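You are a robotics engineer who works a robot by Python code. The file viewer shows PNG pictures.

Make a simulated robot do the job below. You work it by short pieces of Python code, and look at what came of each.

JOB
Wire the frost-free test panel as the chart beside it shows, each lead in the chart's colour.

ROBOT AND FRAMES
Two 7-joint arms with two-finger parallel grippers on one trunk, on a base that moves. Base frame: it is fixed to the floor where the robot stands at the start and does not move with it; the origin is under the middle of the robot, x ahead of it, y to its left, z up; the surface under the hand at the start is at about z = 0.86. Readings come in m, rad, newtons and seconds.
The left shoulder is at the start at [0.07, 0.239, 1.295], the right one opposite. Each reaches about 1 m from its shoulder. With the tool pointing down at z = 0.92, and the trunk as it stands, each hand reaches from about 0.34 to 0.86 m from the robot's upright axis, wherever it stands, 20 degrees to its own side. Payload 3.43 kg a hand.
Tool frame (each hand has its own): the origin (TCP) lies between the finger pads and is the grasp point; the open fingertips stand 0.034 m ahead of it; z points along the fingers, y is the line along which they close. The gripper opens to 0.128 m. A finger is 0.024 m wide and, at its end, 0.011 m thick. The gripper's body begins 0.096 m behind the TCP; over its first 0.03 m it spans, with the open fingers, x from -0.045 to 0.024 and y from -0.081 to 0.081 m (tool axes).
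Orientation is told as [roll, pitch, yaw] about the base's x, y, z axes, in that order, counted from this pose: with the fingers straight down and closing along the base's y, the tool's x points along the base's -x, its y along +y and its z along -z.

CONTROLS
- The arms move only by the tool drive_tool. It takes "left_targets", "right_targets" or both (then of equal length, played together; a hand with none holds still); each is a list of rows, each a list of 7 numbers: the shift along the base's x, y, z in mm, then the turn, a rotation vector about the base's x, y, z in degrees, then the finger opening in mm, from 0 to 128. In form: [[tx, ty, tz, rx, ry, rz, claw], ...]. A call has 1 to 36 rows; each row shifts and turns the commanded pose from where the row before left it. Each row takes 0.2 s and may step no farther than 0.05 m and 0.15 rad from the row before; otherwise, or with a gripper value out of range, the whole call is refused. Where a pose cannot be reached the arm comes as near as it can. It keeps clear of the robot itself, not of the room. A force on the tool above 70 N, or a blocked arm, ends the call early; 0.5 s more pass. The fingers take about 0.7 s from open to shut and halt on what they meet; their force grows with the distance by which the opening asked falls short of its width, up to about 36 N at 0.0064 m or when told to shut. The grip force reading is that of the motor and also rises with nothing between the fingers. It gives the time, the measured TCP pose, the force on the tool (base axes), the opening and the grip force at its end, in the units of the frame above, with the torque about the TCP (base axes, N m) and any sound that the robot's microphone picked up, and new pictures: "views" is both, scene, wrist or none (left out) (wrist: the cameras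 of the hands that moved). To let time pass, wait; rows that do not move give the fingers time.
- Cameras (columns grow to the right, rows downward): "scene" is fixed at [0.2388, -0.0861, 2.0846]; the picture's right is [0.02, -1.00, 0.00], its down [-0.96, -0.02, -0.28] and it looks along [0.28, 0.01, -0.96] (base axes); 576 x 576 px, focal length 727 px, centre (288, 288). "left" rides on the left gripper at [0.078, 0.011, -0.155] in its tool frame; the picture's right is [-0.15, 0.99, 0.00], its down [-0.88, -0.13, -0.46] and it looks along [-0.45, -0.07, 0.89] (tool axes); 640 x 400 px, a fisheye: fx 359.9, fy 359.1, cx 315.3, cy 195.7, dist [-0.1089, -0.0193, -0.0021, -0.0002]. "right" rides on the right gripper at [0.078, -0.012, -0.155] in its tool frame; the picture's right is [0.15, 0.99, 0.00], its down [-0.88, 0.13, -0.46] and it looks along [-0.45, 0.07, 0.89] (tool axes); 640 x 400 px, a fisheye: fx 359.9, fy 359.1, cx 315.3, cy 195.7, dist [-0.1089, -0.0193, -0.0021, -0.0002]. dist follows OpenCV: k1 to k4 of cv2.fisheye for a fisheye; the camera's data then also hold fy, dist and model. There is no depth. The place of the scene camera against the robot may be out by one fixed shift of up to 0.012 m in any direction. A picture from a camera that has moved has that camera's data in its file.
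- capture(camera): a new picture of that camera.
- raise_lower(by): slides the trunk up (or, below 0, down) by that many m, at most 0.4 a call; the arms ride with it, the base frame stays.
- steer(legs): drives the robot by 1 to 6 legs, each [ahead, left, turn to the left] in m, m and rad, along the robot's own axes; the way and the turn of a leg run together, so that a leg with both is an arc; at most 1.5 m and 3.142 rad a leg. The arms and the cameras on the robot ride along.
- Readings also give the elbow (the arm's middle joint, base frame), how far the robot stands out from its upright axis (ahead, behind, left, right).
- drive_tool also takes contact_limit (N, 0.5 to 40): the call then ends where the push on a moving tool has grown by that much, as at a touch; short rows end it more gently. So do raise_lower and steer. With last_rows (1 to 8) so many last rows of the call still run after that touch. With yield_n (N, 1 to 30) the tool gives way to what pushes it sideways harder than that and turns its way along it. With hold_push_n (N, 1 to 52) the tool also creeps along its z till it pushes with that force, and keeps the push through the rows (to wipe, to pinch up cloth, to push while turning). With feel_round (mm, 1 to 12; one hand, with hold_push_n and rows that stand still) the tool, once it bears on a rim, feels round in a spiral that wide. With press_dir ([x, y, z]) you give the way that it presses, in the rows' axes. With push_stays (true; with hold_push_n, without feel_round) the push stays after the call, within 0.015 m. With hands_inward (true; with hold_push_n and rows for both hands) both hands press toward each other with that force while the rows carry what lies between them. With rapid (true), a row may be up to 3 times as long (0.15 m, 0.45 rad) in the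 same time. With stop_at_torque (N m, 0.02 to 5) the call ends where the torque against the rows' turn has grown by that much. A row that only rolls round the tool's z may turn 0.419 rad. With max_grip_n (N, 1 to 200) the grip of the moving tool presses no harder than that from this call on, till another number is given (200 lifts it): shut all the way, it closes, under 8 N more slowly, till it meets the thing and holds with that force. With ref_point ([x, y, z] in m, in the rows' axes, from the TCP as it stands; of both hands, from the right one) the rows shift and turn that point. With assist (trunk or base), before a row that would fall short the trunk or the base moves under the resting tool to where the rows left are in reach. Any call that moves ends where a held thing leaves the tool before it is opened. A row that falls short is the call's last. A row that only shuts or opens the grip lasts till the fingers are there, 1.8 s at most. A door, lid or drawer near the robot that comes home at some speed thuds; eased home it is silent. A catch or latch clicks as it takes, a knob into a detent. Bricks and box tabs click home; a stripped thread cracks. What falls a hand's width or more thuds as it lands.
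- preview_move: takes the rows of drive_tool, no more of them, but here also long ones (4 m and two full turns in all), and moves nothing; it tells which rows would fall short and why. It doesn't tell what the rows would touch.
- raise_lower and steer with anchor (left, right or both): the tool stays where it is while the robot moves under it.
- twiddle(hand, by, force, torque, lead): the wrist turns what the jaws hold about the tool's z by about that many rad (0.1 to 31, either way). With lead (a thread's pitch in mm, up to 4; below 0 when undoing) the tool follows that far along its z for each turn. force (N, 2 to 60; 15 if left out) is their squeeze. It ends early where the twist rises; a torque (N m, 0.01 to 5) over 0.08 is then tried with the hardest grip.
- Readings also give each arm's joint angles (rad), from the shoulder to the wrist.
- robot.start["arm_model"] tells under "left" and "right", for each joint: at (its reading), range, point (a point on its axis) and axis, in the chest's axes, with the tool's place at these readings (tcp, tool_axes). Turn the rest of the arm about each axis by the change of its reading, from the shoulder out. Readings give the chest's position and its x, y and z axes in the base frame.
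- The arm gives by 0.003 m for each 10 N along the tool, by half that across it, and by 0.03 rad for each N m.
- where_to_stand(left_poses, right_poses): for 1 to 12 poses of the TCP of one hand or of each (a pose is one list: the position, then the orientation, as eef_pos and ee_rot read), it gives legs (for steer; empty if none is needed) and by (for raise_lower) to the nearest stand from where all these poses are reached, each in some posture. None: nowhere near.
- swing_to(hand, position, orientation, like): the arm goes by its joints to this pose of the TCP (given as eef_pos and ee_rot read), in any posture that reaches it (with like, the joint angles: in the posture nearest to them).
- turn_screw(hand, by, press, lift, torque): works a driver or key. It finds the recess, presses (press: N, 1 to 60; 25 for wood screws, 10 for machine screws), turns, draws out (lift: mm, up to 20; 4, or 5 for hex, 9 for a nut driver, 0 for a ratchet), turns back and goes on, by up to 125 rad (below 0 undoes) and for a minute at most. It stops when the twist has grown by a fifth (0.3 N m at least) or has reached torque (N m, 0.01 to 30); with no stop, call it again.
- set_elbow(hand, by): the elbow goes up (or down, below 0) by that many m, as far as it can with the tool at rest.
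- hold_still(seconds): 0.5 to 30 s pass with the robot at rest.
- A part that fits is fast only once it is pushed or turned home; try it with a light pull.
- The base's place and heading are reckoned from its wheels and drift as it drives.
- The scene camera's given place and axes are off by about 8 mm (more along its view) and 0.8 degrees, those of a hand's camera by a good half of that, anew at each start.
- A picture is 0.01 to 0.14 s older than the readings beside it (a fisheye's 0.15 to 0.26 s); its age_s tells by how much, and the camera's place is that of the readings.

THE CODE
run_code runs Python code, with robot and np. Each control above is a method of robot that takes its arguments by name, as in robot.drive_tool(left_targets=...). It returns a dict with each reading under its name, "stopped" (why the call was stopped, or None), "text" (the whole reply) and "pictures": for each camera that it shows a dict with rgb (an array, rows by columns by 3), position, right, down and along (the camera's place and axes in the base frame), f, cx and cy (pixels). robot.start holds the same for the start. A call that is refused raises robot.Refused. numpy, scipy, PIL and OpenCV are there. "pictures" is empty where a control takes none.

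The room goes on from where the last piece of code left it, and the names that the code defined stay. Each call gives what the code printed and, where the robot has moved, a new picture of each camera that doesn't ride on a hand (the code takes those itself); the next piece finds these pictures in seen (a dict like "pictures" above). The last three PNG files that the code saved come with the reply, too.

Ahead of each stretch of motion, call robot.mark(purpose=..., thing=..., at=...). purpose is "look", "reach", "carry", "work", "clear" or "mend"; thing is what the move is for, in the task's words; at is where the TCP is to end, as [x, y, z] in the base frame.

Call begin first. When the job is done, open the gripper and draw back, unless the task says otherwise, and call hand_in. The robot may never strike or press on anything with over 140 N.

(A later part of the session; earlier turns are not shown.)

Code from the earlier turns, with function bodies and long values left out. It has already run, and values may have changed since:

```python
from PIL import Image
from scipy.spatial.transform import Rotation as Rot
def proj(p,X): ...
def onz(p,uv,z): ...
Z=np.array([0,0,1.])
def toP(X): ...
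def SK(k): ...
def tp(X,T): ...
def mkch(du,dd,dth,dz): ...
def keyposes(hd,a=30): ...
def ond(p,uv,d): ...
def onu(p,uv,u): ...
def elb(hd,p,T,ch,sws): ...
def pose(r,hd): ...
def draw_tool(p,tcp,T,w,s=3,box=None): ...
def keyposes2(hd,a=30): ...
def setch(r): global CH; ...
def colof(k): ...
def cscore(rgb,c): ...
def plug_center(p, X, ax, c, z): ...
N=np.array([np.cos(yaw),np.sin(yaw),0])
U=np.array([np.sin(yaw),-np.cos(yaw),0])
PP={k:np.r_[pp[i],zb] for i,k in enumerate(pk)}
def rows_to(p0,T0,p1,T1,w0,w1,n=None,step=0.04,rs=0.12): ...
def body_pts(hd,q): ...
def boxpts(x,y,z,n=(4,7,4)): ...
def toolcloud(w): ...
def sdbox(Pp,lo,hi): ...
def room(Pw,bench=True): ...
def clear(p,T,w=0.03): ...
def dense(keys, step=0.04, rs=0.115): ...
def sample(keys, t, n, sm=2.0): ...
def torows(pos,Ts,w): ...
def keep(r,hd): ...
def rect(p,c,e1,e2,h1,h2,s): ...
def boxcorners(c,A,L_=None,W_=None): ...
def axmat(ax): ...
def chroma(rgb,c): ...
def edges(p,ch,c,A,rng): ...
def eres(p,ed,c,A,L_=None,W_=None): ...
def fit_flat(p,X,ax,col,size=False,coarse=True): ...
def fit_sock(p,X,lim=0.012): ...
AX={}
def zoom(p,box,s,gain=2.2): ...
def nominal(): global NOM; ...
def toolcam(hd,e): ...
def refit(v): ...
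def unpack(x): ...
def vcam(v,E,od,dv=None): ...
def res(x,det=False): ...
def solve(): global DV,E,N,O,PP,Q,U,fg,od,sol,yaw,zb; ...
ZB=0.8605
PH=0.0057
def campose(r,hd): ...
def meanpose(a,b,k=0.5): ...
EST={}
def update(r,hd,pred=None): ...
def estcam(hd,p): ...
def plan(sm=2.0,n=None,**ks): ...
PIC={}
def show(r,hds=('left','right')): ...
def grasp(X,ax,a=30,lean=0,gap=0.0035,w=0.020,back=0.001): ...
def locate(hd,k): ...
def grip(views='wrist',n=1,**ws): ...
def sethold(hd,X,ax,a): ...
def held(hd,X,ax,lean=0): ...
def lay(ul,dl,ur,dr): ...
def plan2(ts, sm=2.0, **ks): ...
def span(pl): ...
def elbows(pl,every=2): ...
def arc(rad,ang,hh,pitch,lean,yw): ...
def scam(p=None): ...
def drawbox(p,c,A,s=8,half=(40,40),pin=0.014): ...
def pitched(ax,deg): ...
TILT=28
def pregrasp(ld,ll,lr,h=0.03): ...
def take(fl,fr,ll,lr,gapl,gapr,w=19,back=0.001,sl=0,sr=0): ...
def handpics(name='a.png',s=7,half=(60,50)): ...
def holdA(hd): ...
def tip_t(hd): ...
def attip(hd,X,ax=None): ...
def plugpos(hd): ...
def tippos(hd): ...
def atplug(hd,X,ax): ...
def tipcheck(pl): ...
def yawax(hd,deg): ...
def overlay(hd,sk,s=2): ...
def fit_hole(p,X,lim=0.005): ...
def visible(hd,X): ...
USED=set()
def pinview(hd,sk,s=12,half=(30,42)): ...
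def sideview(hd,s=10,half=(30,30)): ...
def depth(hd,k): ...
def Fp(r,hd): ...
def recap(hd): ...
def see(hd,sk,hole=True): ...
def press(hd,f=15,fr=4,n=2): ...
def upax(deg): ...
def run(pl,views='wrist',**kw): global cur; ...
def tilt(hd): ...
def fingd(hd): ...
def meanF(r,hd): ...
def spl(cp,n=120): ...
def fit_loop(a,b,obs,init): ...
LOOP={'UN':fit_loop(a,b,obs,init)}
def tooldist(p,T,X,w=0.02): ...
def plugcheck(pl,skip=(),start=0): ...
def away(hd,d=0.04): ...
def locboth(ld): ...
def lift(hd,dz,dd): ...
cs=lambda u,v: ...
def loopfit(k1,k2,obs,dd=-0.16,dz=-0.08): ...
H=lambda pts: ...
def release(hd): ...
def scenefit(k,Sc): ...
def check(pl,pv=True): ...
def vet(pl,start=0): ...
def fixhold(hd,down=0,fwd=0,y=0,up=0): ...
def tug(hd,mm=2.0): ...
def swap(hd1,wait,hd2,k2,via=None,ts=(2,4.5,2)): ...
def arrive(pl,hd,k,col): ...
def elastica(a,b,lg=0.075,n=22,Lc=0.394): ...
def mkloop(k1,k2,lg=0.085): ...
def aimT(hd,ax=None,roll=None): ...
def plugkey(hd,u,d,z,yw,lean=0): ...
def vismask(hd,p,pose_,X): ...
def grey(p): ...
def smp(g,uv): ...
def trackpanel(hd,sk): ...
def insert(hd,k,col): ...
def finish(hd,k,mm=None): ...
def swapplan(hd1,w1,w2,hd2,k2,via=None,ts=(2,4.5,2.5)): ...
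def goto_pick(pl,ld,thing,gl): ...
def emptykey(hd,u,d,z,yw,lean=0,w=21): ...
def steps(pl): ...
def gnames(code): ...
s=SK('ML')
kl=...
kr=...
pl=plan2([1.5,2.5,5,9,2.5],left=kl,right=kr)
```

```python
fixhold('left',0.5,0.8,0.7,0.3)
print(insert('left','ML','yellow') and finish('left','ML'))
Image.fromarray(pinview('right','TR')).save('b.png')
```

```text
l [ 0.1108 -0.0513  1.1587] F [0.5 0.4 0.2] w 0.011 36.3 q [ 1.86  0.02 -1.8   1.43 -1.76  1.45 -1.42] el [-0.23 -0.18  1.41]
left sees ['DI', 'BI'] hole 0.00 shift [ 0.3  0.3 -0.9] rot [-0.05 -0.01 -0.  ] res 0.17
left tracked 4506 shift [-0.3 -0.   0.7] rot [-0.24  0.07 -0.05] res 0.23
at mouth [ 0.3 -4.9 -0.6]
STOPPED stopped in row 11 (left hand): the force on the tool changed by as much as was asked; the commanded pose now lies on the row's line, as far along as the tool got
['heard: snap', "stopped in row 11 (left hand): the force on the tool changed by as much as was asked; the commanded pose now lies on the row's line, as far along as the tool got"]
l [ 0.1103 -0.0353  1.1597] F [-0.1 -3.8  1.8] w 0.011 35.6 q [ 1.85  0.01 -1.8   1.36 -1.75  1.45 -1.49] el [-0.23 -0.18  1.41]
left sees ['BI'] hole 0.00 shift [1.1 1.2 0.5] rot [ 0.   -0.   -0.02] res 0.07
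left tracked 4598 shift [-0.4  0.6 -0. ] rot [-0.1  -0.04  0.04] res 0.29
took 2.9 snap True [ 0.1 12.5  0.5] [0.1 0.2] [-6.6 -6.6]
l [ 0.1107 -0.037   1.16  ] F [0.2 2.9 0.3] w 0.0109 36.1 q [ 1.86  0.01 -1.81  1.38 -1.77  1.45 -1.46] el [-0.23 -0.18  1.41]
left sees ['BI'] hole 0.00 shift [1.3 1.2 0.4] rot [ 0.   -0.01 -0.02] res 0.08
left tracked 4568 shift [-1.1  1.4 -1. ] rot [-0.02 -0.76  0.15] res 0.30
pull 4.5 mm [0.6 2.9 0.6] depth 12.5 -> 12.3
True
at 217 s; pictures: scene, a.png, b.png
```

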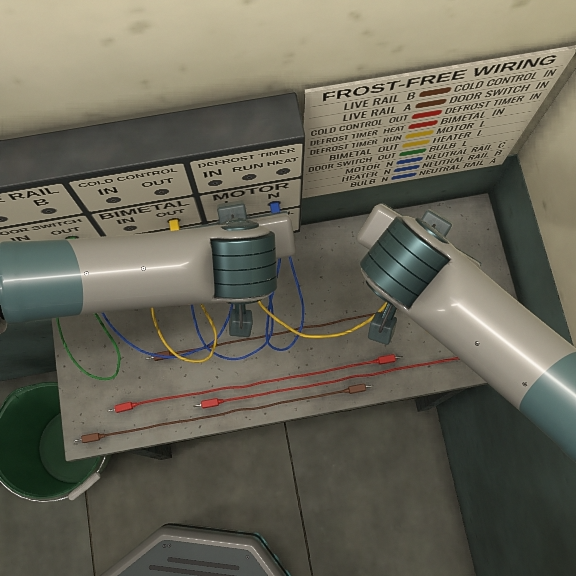

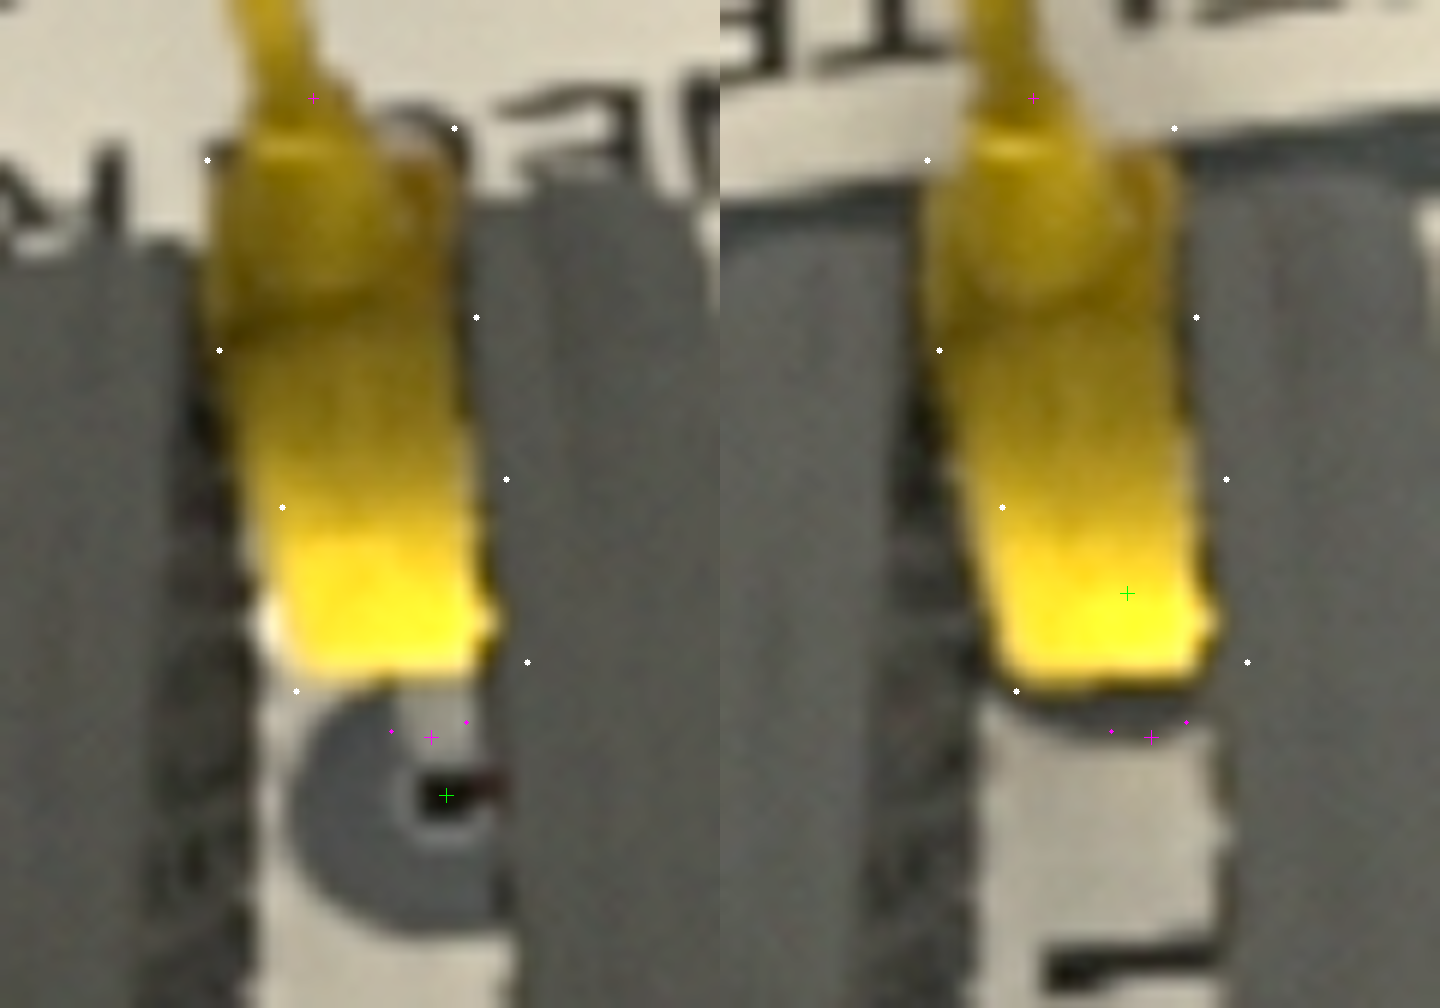

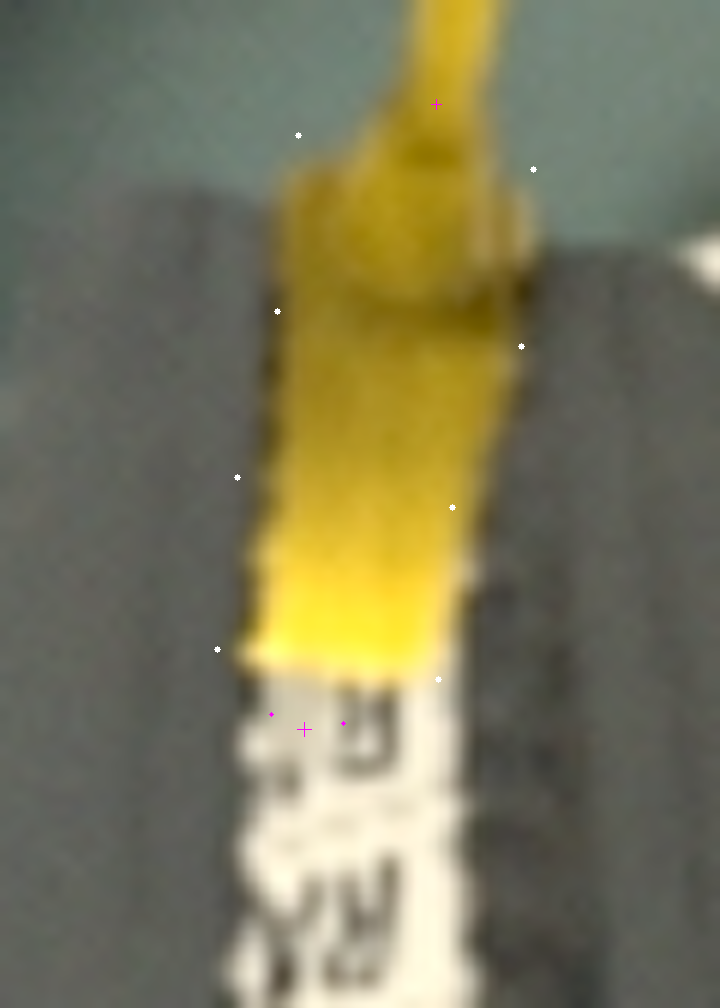

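```python
release('left'); LOOP['ML']=mkloop('ML','TR',0.105)
def loopd(p_,T_): return [(k_,)+tooldist(p_,T_,v_) for k_,v_ in LOOP.items() if tooldist(p_,T_,v_)[0]<0.01]
for dy_,ln_ in((0,12),(0,16),(15,12),(25,12),(35,10)):
    ax_=Rot.from_rotvec(-Z*np.radians(dy_)).apply(AX['br2l']); g_=grasp(PP['br2l'],ax_,TILT,-ln_,0.0006,0.02)
    print(dy_,ln_,(toP(g_[0]+ax_)-toP(g_[0])).round(2),loopd(*g_),clear(*g_), min((tooldist(*g_,np.array([SK(k_)-0.04*N,SK(k_)-0.02*N]))+(k_,) for k_ in USED)))
sc_=scam(); im_=Image.fromarray(sc_['rgb']).resize((1728,1728),Image.LANCZOS)
from PIL import ImageDraw
d_=ImageDraw.Draw(im_)
for k_,v_ in LOOP.items():
    for x_ in v_[::2]:
        u_=(np.array(proj(sc_,x_)).ravel()+0.5)*3; d_.ellipse([u_[0]-2,u_[1]-2,u_[0]+2,u_[1]+2],fill=(255,0,255))
im_.crop((100,800,1500,1400)).save('a.png')
```

```text
l [ 0.1111 -0.0354  1.1593] F [0.5 0.5 0.9] w 0.0206 0.1 q [ 1.86  0.01 -1.81  1.38 -1.77  1.45 -1.46] el [-0.23 -0.18  1.41]
0 12 [-1.   -0.02  0.  ] [('UN', -0.012, 'fing'), ('HN', -0.011, 'house'), ('HL', -0.029, 'wrist'), ('ML', -0.004, 'wrist')] (0.0835, 'house/panel') (0.051, 'house', 'HN')
0 16 [-1.   -0.02  0.  ] [('UN', -0.011, 'fing'), ('HN', -0.005, 'house'), ('HL', -0.025, 'house'), ('ML', -0.003, 'wrist')] (0.0921, 'house/bench') (0.06, 'house', 'HN')
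15 12 [-0.97  0.24  0.  ] [('UN', -0.012, 'fing'), ('HN', -0.001, 'house'), ('HL', -0.018, 'wrist')] (0.0972, 'house/bench') (0.062, 'house', 'HL')
25 12 [-0.91  0.41  0.  ] [('UN', -0.012, 'fing'), ('HN', 0.008, 'house'), ('HL', -0.013, 'house')] (0.0972, 'house/bench') (0.07, 'house', 'HL')
35 10 [-0.83  0.56  0.  ] [('UN', -0.012, 'fing'), ('HL', -0.012, 'house')] (0.0995, 'house/bench') (0.075, 'house', 'HL')
at 218 s; pictures: scene, a.png
```

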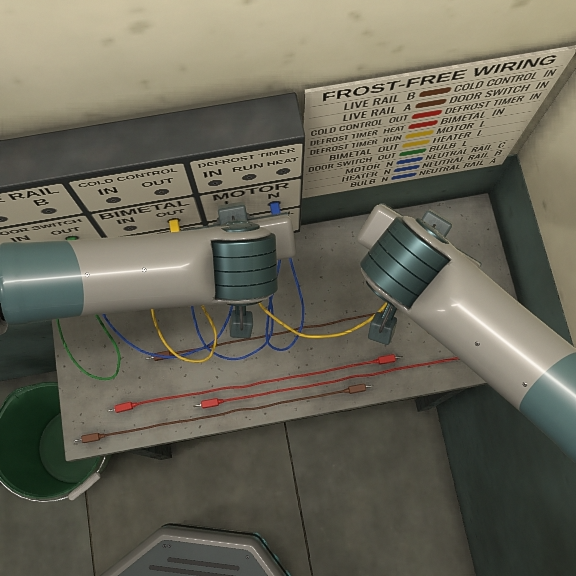

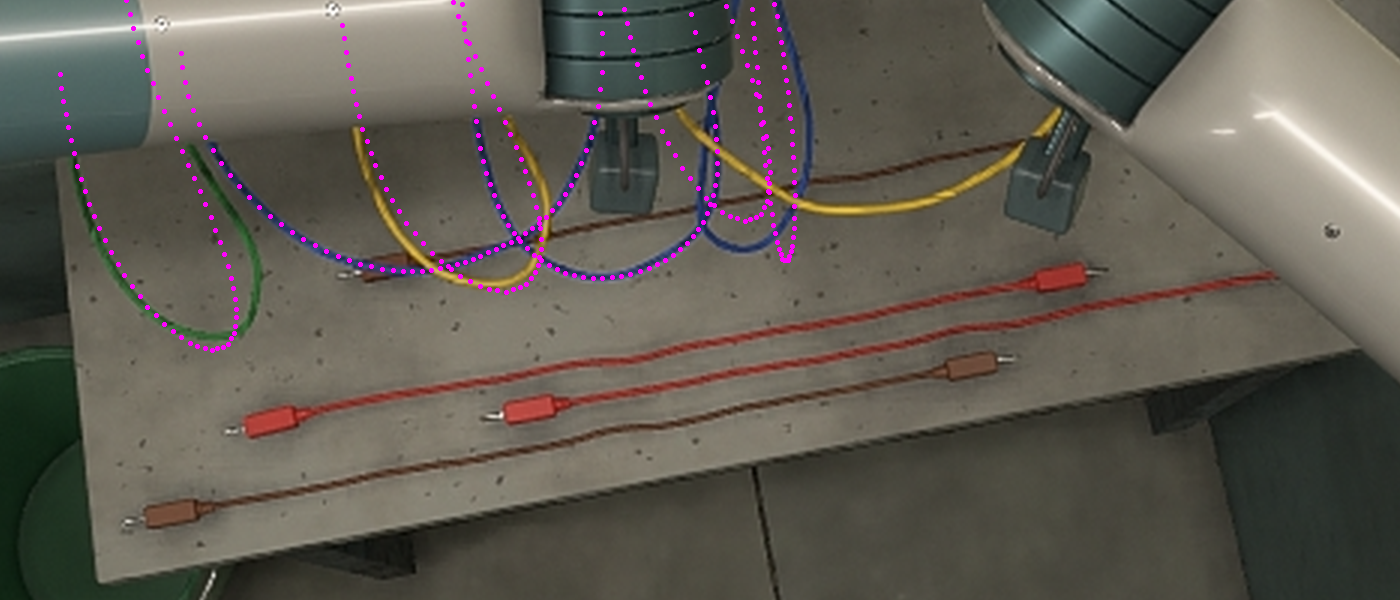

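```python
s=SK('TR')
a1=away('left',0.04)
kl=[a1,emptykey('left',0.02,-0.17,1.19,25,3),emptykey('left',-0.035,-0.245,1.06,65,9),emptykey('left',-0.035,-0.25,1.0,80,12,24)]
kr=[(*EST['right'],0),plugkey('right',0.31,-0.11,1.20,32),(*attip('right',s-0.035*N+0.008*Z+0.035*U,upax(1)),0),(*attip('right',s-0.011*N,upax(1)),0)]
pl=plan2([2,4.5,7,3],left=kl,right=kr)
if vet(pl,2) and steps(pl): print('ok')
```

```text
left 19 rows; least room (0.0484, 'house/panel') at 0
right 19 rows; least room (0.0825, 'house/panel') at 19
hands apart 0.034 at 3
left elbow umax -0.204 forearm to panel 0.103 j6max 1.69 err 0.0000 q [ 1.73 -0.03 -1.99  1.88 -1.52  1.65  0.47]
right elbow umax 0.437 forearm to panel 0.180 j6max 1.42 err 0.0000 q [ 2.    0.52 -1.73  1.69 -1.59  1.25 -2.24]
right tip d max -0.0110
left to seated plugs (0.008, 'fing', 'ML', 2) to loops (-0.002, 'fing', 'ML', 2)
right to seated plugs (0.092, 'fing', 'MN', 19) to loops (0.001, 'fing', 'ML', 17)
steps {'left': (31.6, 0.098), 'right': (19.1, 0.077)}
ok
at 218 s; pictures: scene
```

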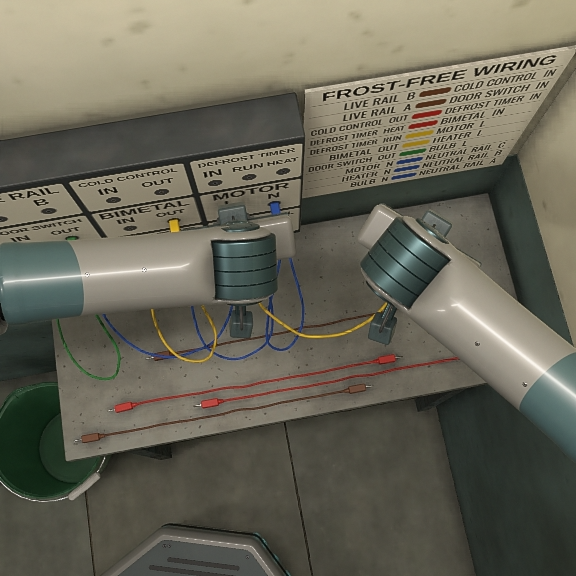

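```python
arrive(pl,'right','TR','yellow')
```

```text
l [-0.0342 -0.2508  1.0011] F [-0.7  0.   0.2] w 0.0247 0.1 q [ 1.7  -0.02 -1.96  1.88 -1.54  1.69  0.47] el [-0.21 -0.17  1.34]
r [ 0.1396 -0.0568  1.2589] F [0.4 0.5 0.3] w 0.0105 35.9 q [ 2.    0.52 -1.74  1.7  -1.6   1.25 -2.23] el [ 0.37 -0.42  1.45]
right sees ['LA', 'LB', 'CI', 'CO', 'TH', 'DI', 'BI'] hole 0.64 shift [0.9 0.4 0.6] rot [-0.03  0.01 -0.06] res 0.29
[  0.4 -10.9   0. ] [0.2 0.9]
left sees no socket
at 222 s; pictures: scene, a.png, b.png
```

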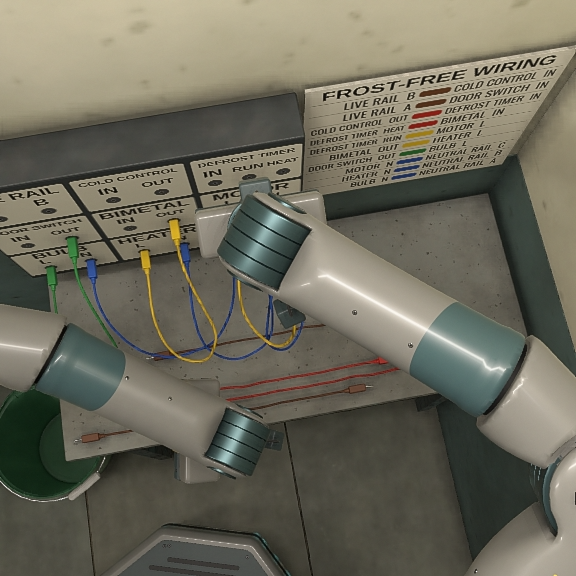

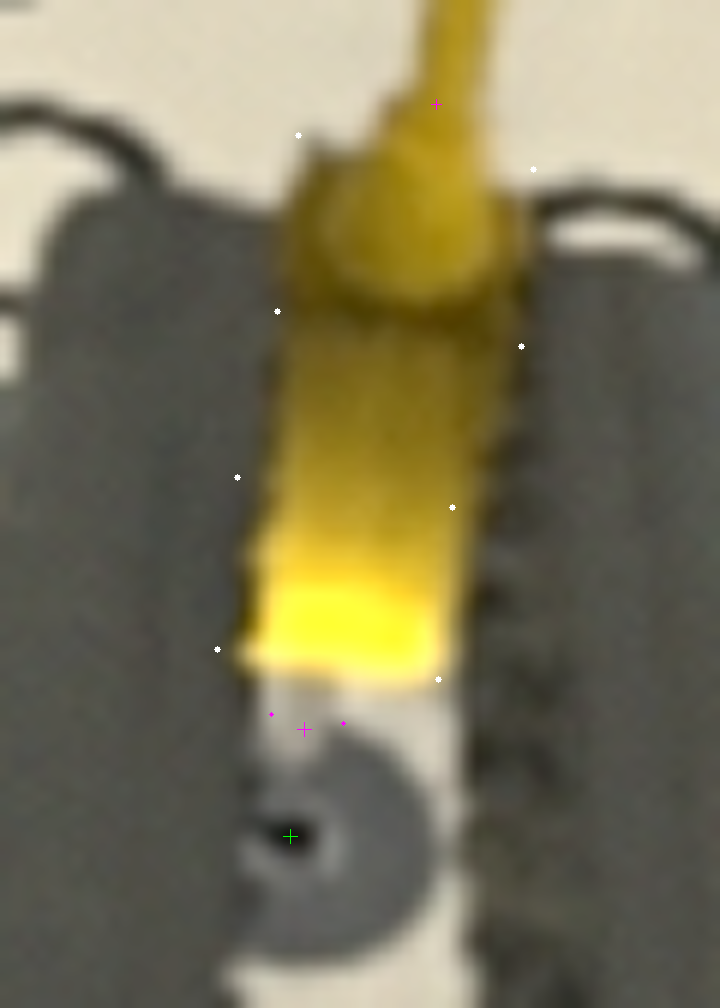

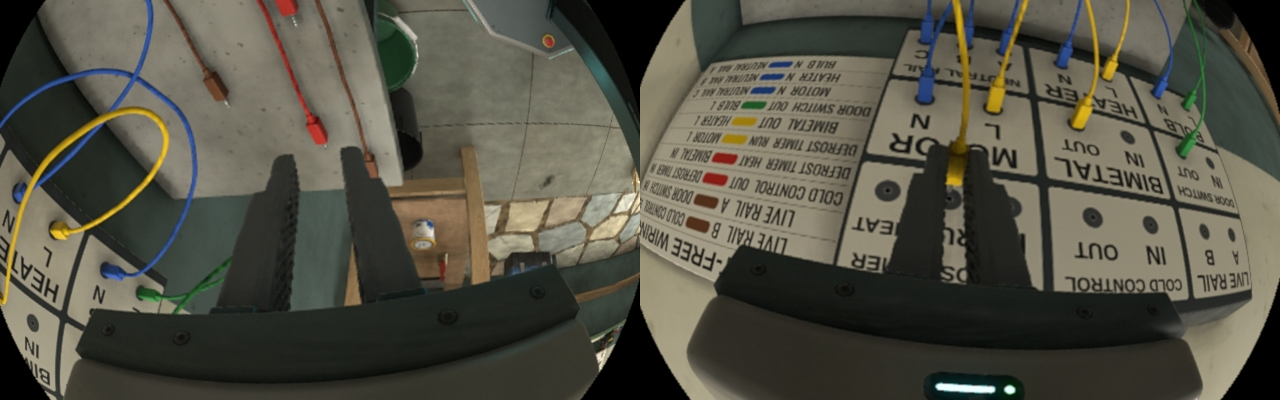

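```python
fixhold('right',0,0,-0.3,0)
print(insert('right','TR','yellow') and finish('right','TR'))
f_=locate('left','br2l'); drawbox(PIC['left'],f_['c'],axmat(f_['ax']),6,(50,50)); Image.fromarray(drawbox(PIC['left'],f_['c'],axmat(f_['ax']),6,(50,50))).save('b.png')
```

```text
r [ 0.1396 -0.05    1.2599] F [ 0.1 -0.2  0.1] w 0.0105 36.0 q [ 1.99  0.51 -1.74  1.67 -1.59  1.25 -2.24] el [ 0.36 -0.42  1.45]
right sees ['LA', 'LB', 'CI', 'CO', 'TH', 'DI', 'BI'] hole 0.00 shift [ 0.2 -0.6 -0.1] rot [-0.01  0.03 -0.05] res 0.26
right tracked 4210 shift [-0.   0.   0.3] rot [-0.05  0.08 -0.01] res 0.26
at mouth [ 0.  -5.2  0.5]
STOPPED stopped in row 11 (right hand): the force on the tool changed by as much as was asked; the commanded pose now lies on the row's line, as far along as the tool got
['heard: snap', "stopped in row 11 (right hand): the force on the tool changed by as much as was asked; the commanded pose now lies on the row's line, as far along as the tool got"]
r [ 0.1394 -0.0326  1.2582] F [ 1.1 -6.8  1.6] w 0.0105 36.0 q [ 1.97  0.48 -1.73  1.59 -1.58  1.26 -2.3 ] el [ 0.35 -0.41  1.45]
right sees ['LA', 'LB', 'CI', 'CO', 'TH', 'DI', 'BI'] hole 0.00 shift [0.4 0.9 0.7] rot [-0.04  0.06 -0.04] res 0.46
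right tracked 4333 shift [-0.1  0.3  0.3] rot [-0.12  0.35 -0.03] res 0.32
took 3.0 snap True [-0.2 13.5 -1. ] [-0.1 -0.1] [-4.7 -4.8]
r [ 0.1395 -0.0348  1.2587] F [ 1.   4.6 -0.1] w 0.0105 35.7 q [ 1.97  0.49 -1.73  1.62 -1.6   1.24 -2.28] el [ 0.36 -0.41  1.45]
right sees ['LA', 'LB', 'CI', 'CO', 'TH', 'BI'] hole 0.00 shift [ 0.2  2.8 -0. ] rot [ 0.07 -0.09 -0.11] res 0.60
right tracked 4276 shift [ 0.  -0.2 -0.4] rot [ 0.13 -0.64  0.04] res 0.30
pull 5.0 mm [ 1.9  2.4 -0.1] depth 13.5 -> 13.4
True
br2l moved [ 0.7 -0.3  0. ] turn -0.1 62 0.83
at 227 s; pictures: scene, a.png, b.png
```

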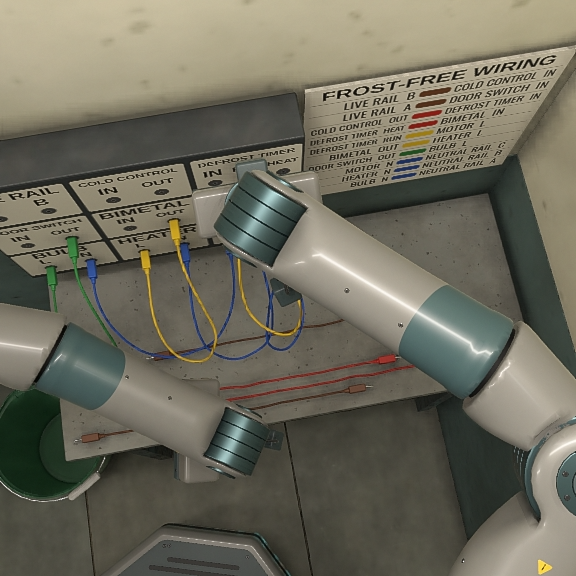

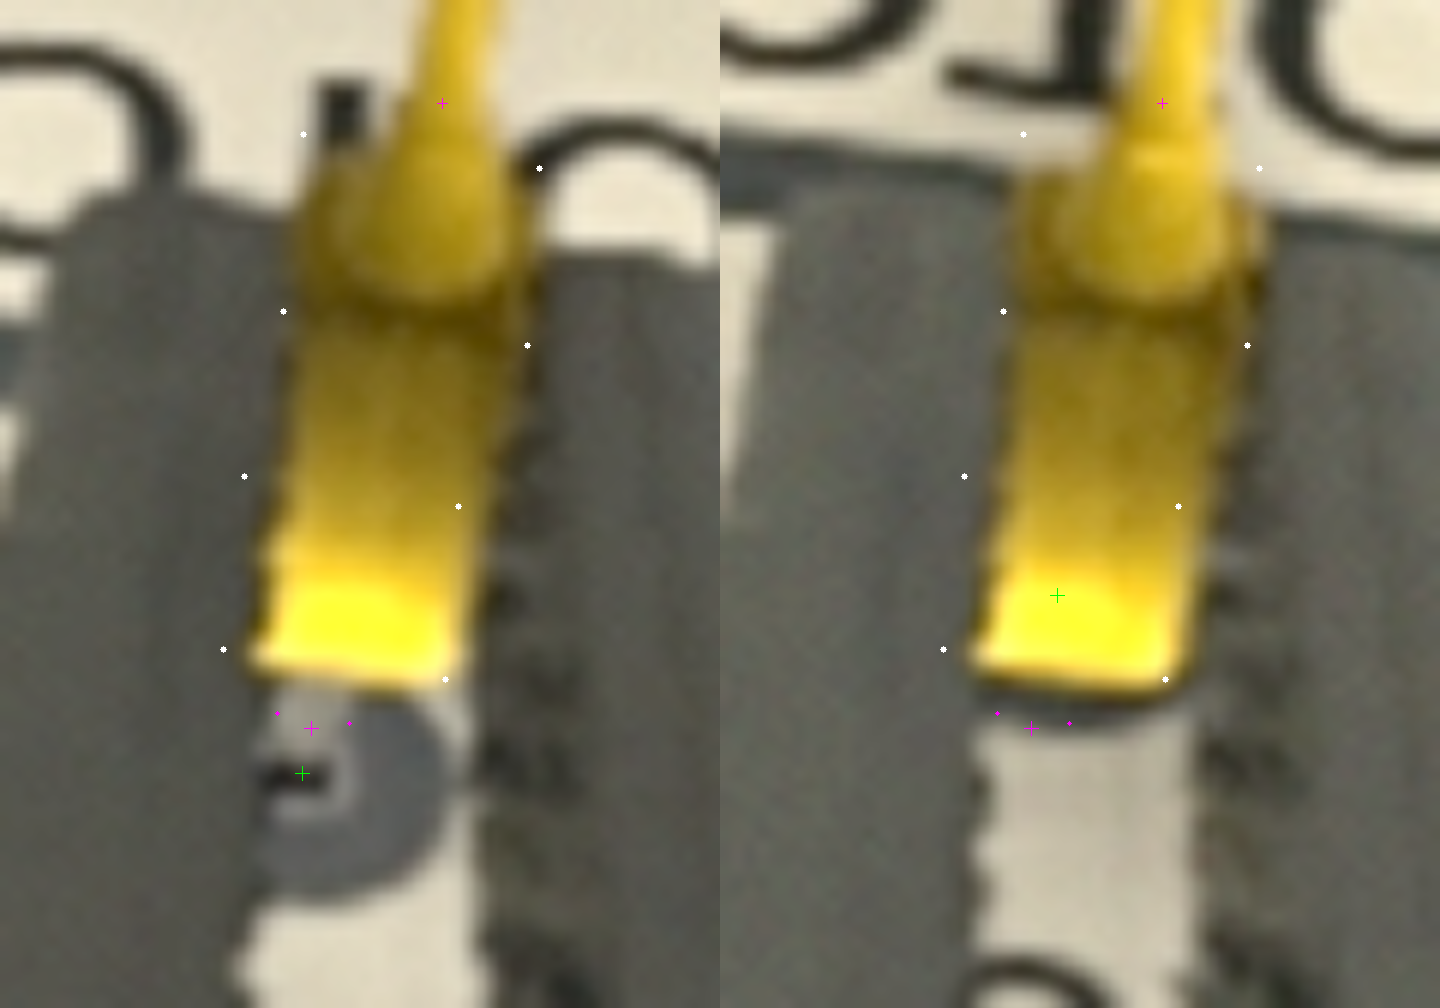

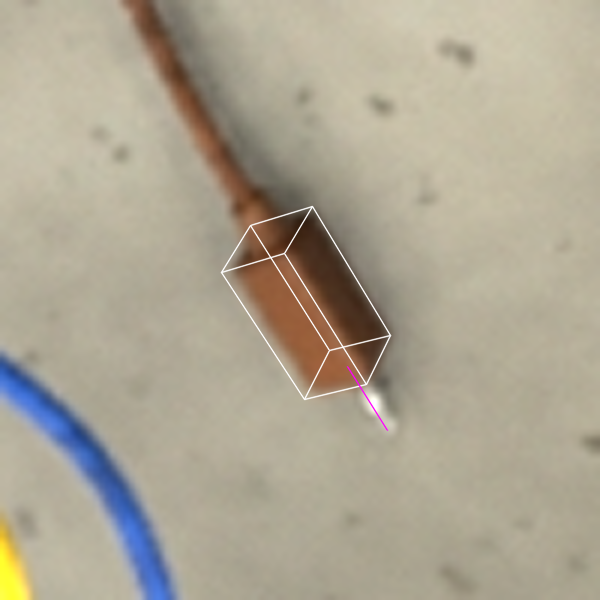

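```python
release('right')
PP['br2l']=np.r_[f_['c'][:2],PP['br2l'][2]]
(kl_,_),gl,_=pregrasp('br2',13,0,0.016); (_,kr_),_,gr=pregrasp('br2',13,0,0.03)
kr=[away('right',0.04),emptykey('right',0.30,-0.13,1.17,50),(kr_[0]+0.05*Z-0.01*N,kr_[1],24),kr_]
kl=[(*EST['left'],24),emptykey('left',-0.033,-0.235,0.935,90,13,24),(kl_[0]-0.035*N+0.002*Z,kl_[1],24),kl_]
pl=plan2([2,8,6.5,3],left=kl,right=kr)
print(vet(pl,2),steps(pl))
for i_ in range(0,len(pl['left'][0]),3): print(i_,toP(pl['left'][0][i_]).round(3),loopd(pl['left'][0][i_],pl['left'][1][i_]),loopd(pl['right'][0][i_],pl['right'][1][i_]))
```

```text
r [ 0.1397 -0.0326  1.2582] F [-0.5 -0.6  0.3] w 0.0209 0.1 q [ 1.97  0.49 -1.73  1.62 -1.6   1.24 -2.28] el [ 0.36 -0.41  1.45]
left 22 rows; least room (0.0902, 'house/panel') at 22
right 22 rows; least room (0.0605, 'fing/wall') at 0
hands apart 0.050 at 15
left elbow umax -0.203 forearm to panel 0.090 j6max 1.69 err 0.0000 q [ 1.57 -0.   -2.06  1.48 -1.62  1.61  0.29]
right elbow umax 0.422 forearm to panel 0.087 j6max 1.48 err 0.0000 q [ 1.58  0.56 -2.03  1.42 -1.92  1.4  -0.91]
left to seated plugs (0.05, 'house', 'HN', 22) to loops (-0.015, 'house', 'HL', 21)
right to seated plugs (0.006, 'fing', 'TR', 2) to loops (0.013, 'cam', 'ML', 15)
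steps {'left': (11.4, 0.022), 'right': (30.8, 0.107)}
True True
0 [-0.034 -0.251  1.001] [] [('ML', 0.008, 'fing')]
3 [-0.034 -0.25   0.999] [] []
6 [-0.034 -0.245  0.977] [] []
9 [-0.033 -0.239  0.953] [] []
12 [-0.033 -0.228  0.934] [('HL', 0.006, 'house')] []
15 [-0.031 -0.202  0.927] [('HL', -0.005, 'house')] []
18 [-0.029 -0.175  0.921] [('UN', -0.004, 'fing'), ('HL', -0.012, 'house')] []
21 [-0.029 -0.144  0.919] [('UN', -0.011, 'fing'), ('HN', 0.006, 'house'), ('HL', -0.015, 'house'), ('ML', 0.001, 'wrist')] []
at 229 s; pictures: scene
```

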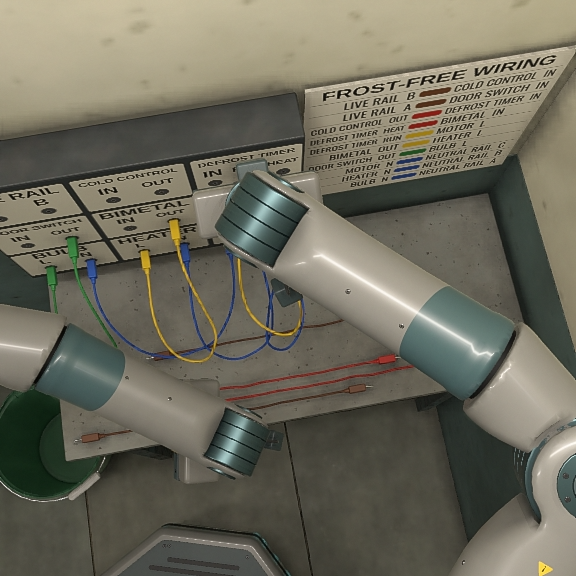

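```python
fl,fr=goto_pick(pl,'br2','rear brown lead (both plugs)',gl)
```

```text
l [-0.0299 -0.1418  0.9192] F [-0.2  0.2 -1.3] w 0.0247 0.0 q [ 1.57  0.   -2.06  1.48 -1.63  1.61  0.3 ] el [-0.22 -0.16  1.28]
r [ 0.3757 -0.1231  0.9296] F [-0.5 -0.1 -0.6] w 0.024 0.1 q [ 1.58  0.57 -2.04  1.43 -1.91  1.39 -0.91] el [ 0.39 -0.41  1.29]
br2l moved [-16.1   3.    0. ] turn -8.1 40 0.76
br2r moved [-5.4  2.3  0. ] turn 2.1 79 0.56
at 233 s; pictures: scene, b.png, a.png
```

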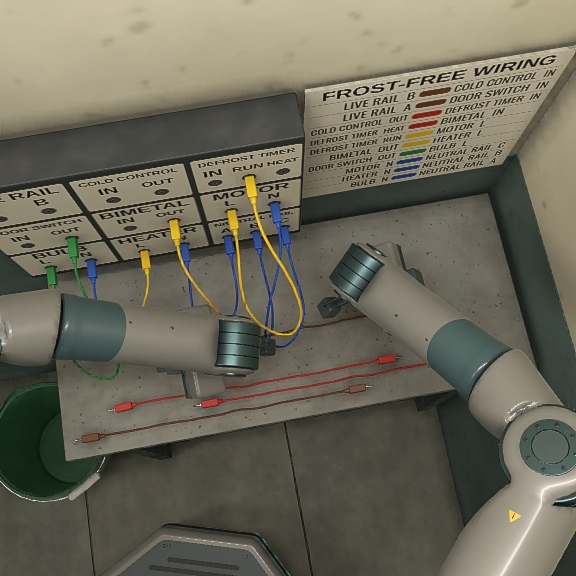

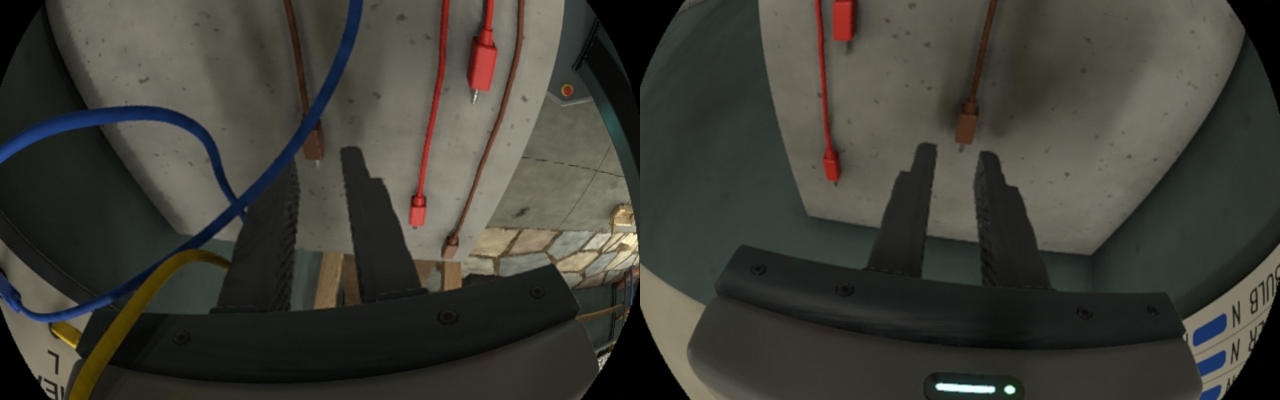

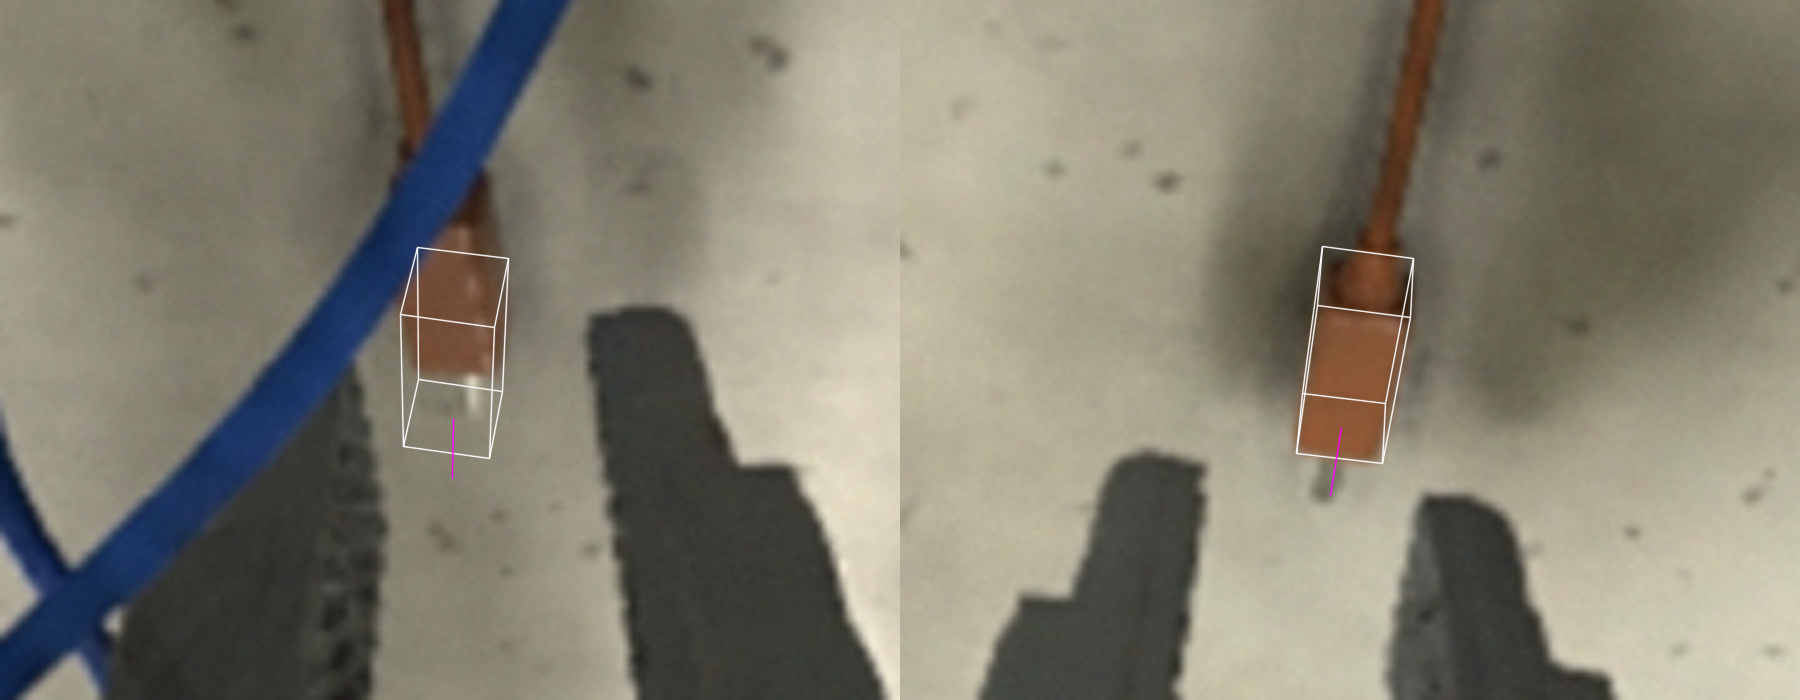

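```python
fl=dict(c=np.r_[PP['br2l'][:2],ZB+PH],ax=AX['br2l'])
Image.fromarray(np.hstack([drawbox(PIC['left'],fl['c'],axmat(fl['ax']),8,(50,50)),drawbox(PIC['right'],fr['c'],axmat((fr['ax']+AX['br2r'])/2),8,(50,50))])).save('a.png')
```

```text
at 233 s; pictures: a.png
```

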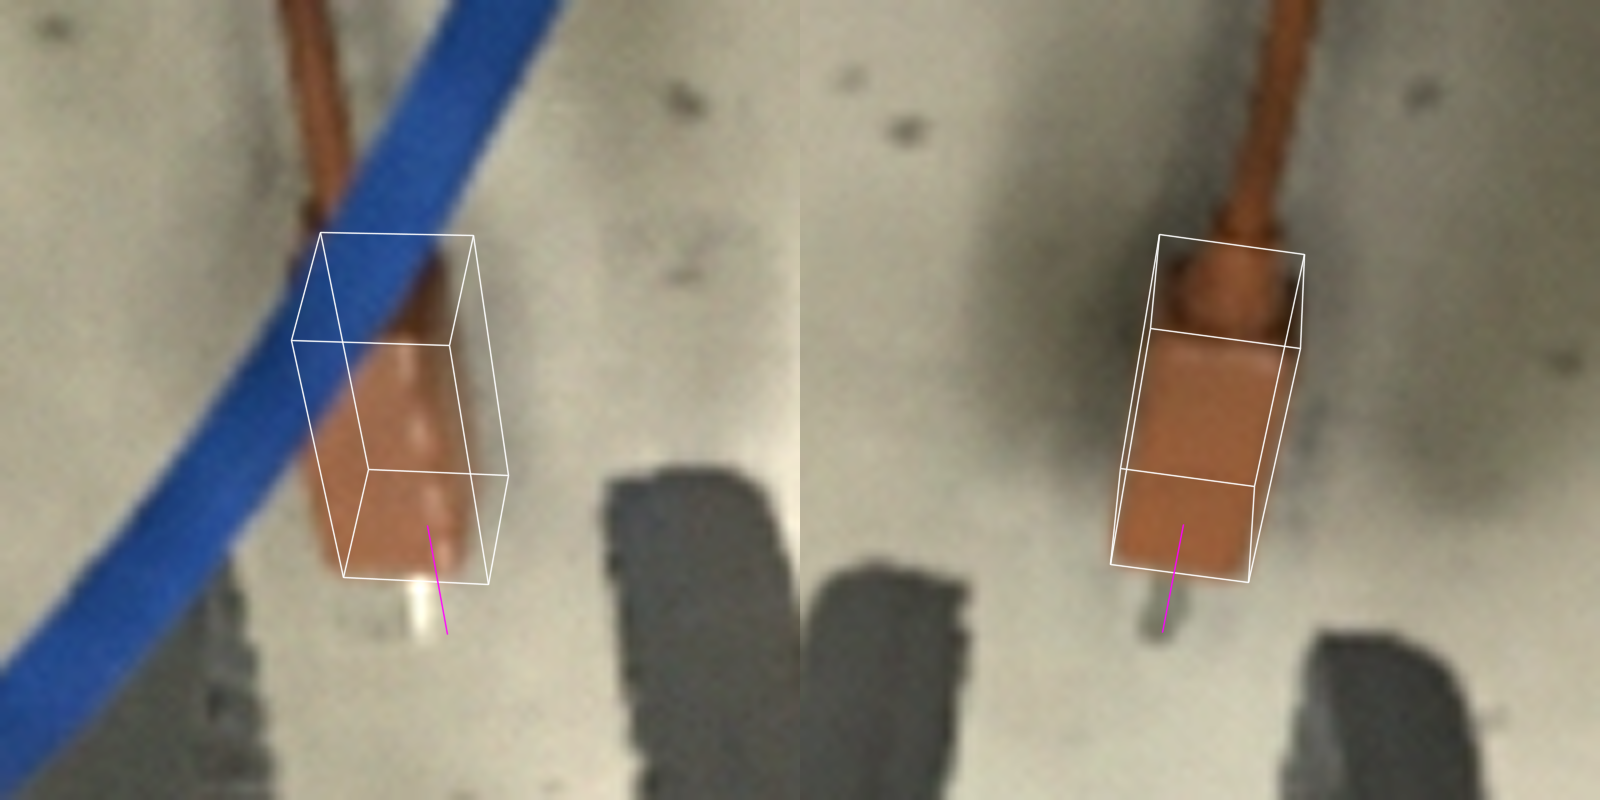

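```python
c0_=np.array(proj(PIC['left'],fl['c'])).ravel(); X_=onz(PIC['left'],c0_+np.array([-25,-5])/8,ZB+PH); print((toP(X_)-toP(fl['c']))*1000)
fl['c']=X_; fr['ax']=(fr['ax']*0.4+AX['br2r']*0.6); fr['ax']/=np.linalg.norm(fr['ax'])
r=take(fl,fr,13,0,0.0007,0.0033,w=18)
if r is not None: recap('left'); recap('right'); handpics()
```

```text
[0.4425 1.9008 0.    ]
left 5 rows; least room (0.0839, 'house/panel') at 5
right 5 rows; least room (0.0719, 'wrist/panel') at 3
hands apart 0.041 at 5
l [-0.0293 -0.1349  0.9   ] F [-0.3 -0.8  0.9] w 0.018 0.0 q [ 1.54 -0.   -2.07  1.44 -1.65  1.59  0.27] el [-0.22 -0.17  1.27]
r [ 0.3703 -0.1201  0.8994] F [1.  0.2 0.8] w 0.0182 0.1 q [ 1.53  0.54 -2.05  1.39 -1.95  1.35 -0.9 ] el [ 0.38 -0.4   1.27]
height left over [-0.      0.0002]
l [-0.0292 -0.1353  0.9008] F [-0.9 -2.7  3.9] w 0.0108 36.0 q [ 1.54 -0.01 -2.08  1.44 -1.65  1.59  0.26] el [-0.22 -0.17  1.27]
r [ 0.3705 -0.1211  0.8989] F [ 0.1 -0.8  0.2] w 0.0106 36.4 q [ 1.53  0.54 -2.05  1.39 -1.95  1.35 -0.9 ] el [ 0.38 -0.4   1.27]
{'left': {'c': array([0.0015, 0.    , 0.0381]), 'a': 28}, 'right': {'c': array([0.0004, 0.    , 0.0368]), 'a': 28}}
at 236 s; pictures: scene, a.png
```

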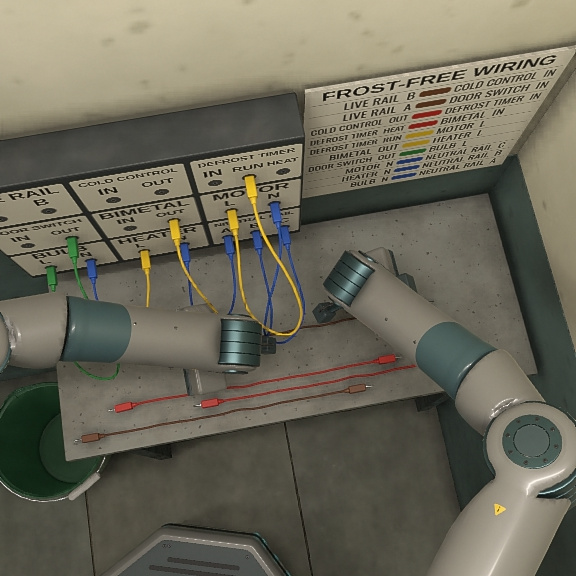

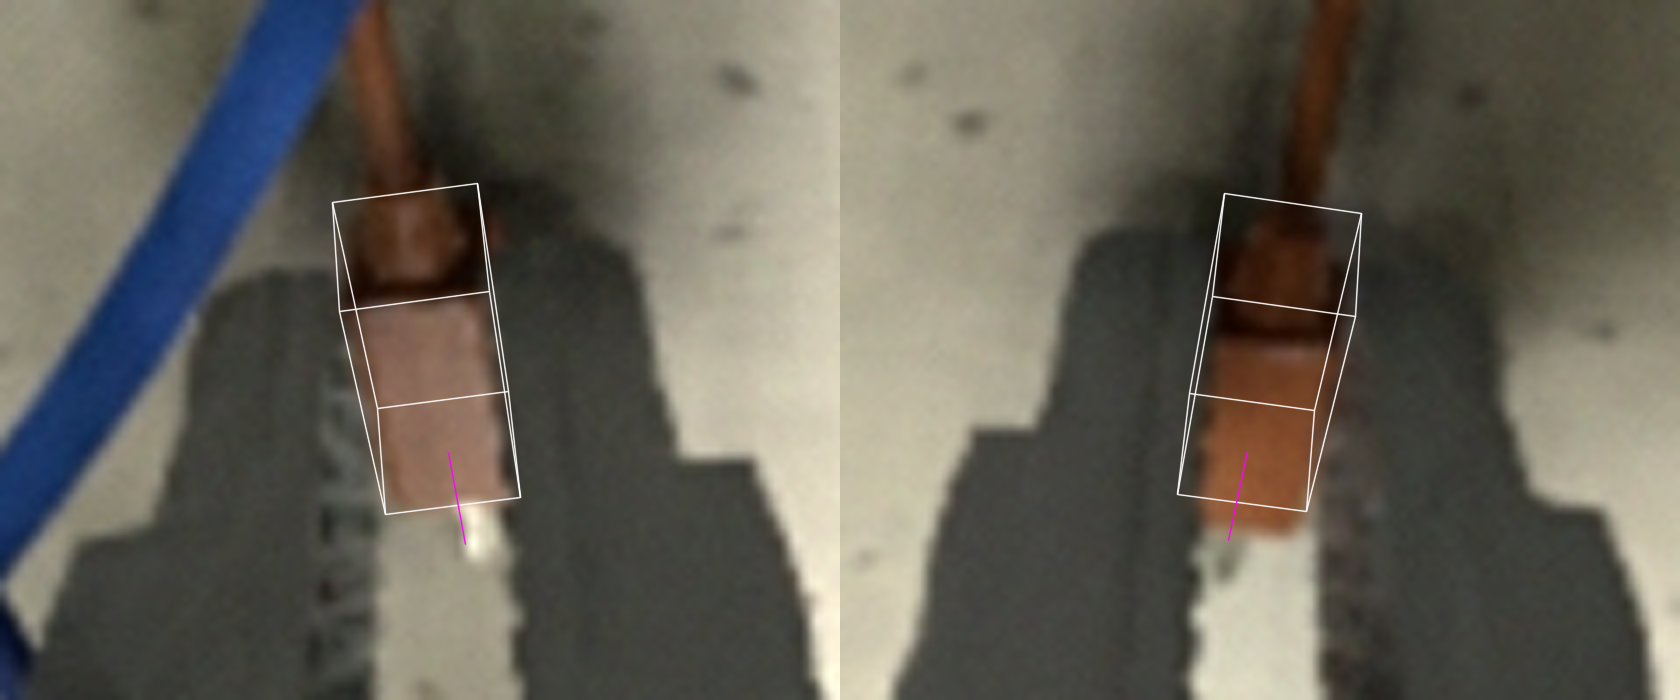

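```python
fixhold('right',0,2.0,0,0)
s=SK('DI')
kl=[lift('left',0.018,-0.006),plugkey('left',-0.05,-0.24,0.90,90,10),plugkey('left',-0.13,-0.245,1.05,65,3),(*attip('left',s-0.065*N+0.03*Z-0.005*U,upax(1)),0),(*attip('left',s-0.011*N,upax(1)),0)]
kr=[lift('right',0.018,-0.004),plugkey('right',0.38,-0.235,0.90,90),plugkey('right',0.275,-0.26,1.06,65),plugkey('right',0.085,-0.17,1.21,8),plugkey('right',0.06,-0.125,1.225,0)]
pl=plan2([1.5,4.5,5.5,10,3],left=kl,right=kr); print(vet(pl,2),steps(pl))
for i_ in range(0,len(pl['left'][0]),3): print(i_,toP(pl['left'][0][i_]).round(3),loopd(pl['left'][0][i_],pl['left'][1][i_]),toP(pl['right'][0][i_]).round(3),loopd(pl['right'][0][i_],pl['right'][1][i_]))
```

```text
left 27 rows; least room (0.0673, 'house/panel') at 27
right 27 rows; least room (0.0735, 'wrist/panel') at 0
hands apart 0.027 at 10
left elbow umax -0.212 forearm to panel 0.088 j6max 1.74 err 0.0000 q [ 1.95  0.67 -1.85  2.09 -1.84  1.45 -1.41]
right elbow umax 0.446 forearm to panel 0.087 j6max 1.60 err 0.0000 q [ 2.04  0.49 -1.67  1.98 -1.61  1.34 -1.92]
left tip d max -0.0110
right tip d max -0.0975
left to seated plugs (0.036, 'fing', 'DO', 27) to loops (-0.019, 'house', 'HL', 2)
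right to seated plugs (0.057, 'wrist', 'MN', 2) to loops (0.011, 'fing', 'ML', 19)
span [0.435 0.435 0.435 0.435 0.434 0.433 0.431 0.43  0.426 0.422 0.418 0.413 0.409 0.401 0.389 0.377 0.364 0.351 0.338 0.325 0.312 0.3   0.288 0.278 0.271 0.268
 0.265 0.265]
steps {'left': (30.6, 0.111), 'right': (34.4, 0.097)}
True True
0 [-0.029 -0.135  0.901] [('UN', -0.012, 'fing'), ('HN', -0.009, 'house'), ('HL', -0.027, 'wrist'), ('ML', -0.005, 'wrist')] [ 0.37  -0.121  0.899] []
3 [-0.03  -0.153  0.92 ] [('UN', -0.011, 'fing'), ('HL', -0.013, 'house'), ('ML', 0.003, 'wrist')] [ 0.369 -0.138  0.918] []
6 [-0.032 -0.22   0.93 ] [('HL', 0.0, 'house')] [ 0.363 -0.208  0.929] []
9 [-0.061 -0.249  0.984] [] [ 0.327 -0.246  0.986] []
12 [-0.105 -0.252  1.064] [] [ 0.271 -0.263  1.071] []
15 [-0.129 -0.222  1.108] [] [ 0.219 -0.25   1.126] []
18 [-0.146 -0.179  1.139] [] [ 0.167 -0.227  1.17 ] []
21 [-0.164 -0.137  1.17 ] [] [ 0.116 -0.204  1.214] []
24 [-0.173 -0.091  1.18 ] [] [ 0.075 -0.173  1.248] []
27 [-0.17  -0.056  1.161] [] [ 0.06  -0.144  1.258] []
at 236 s; pictures: scene
```

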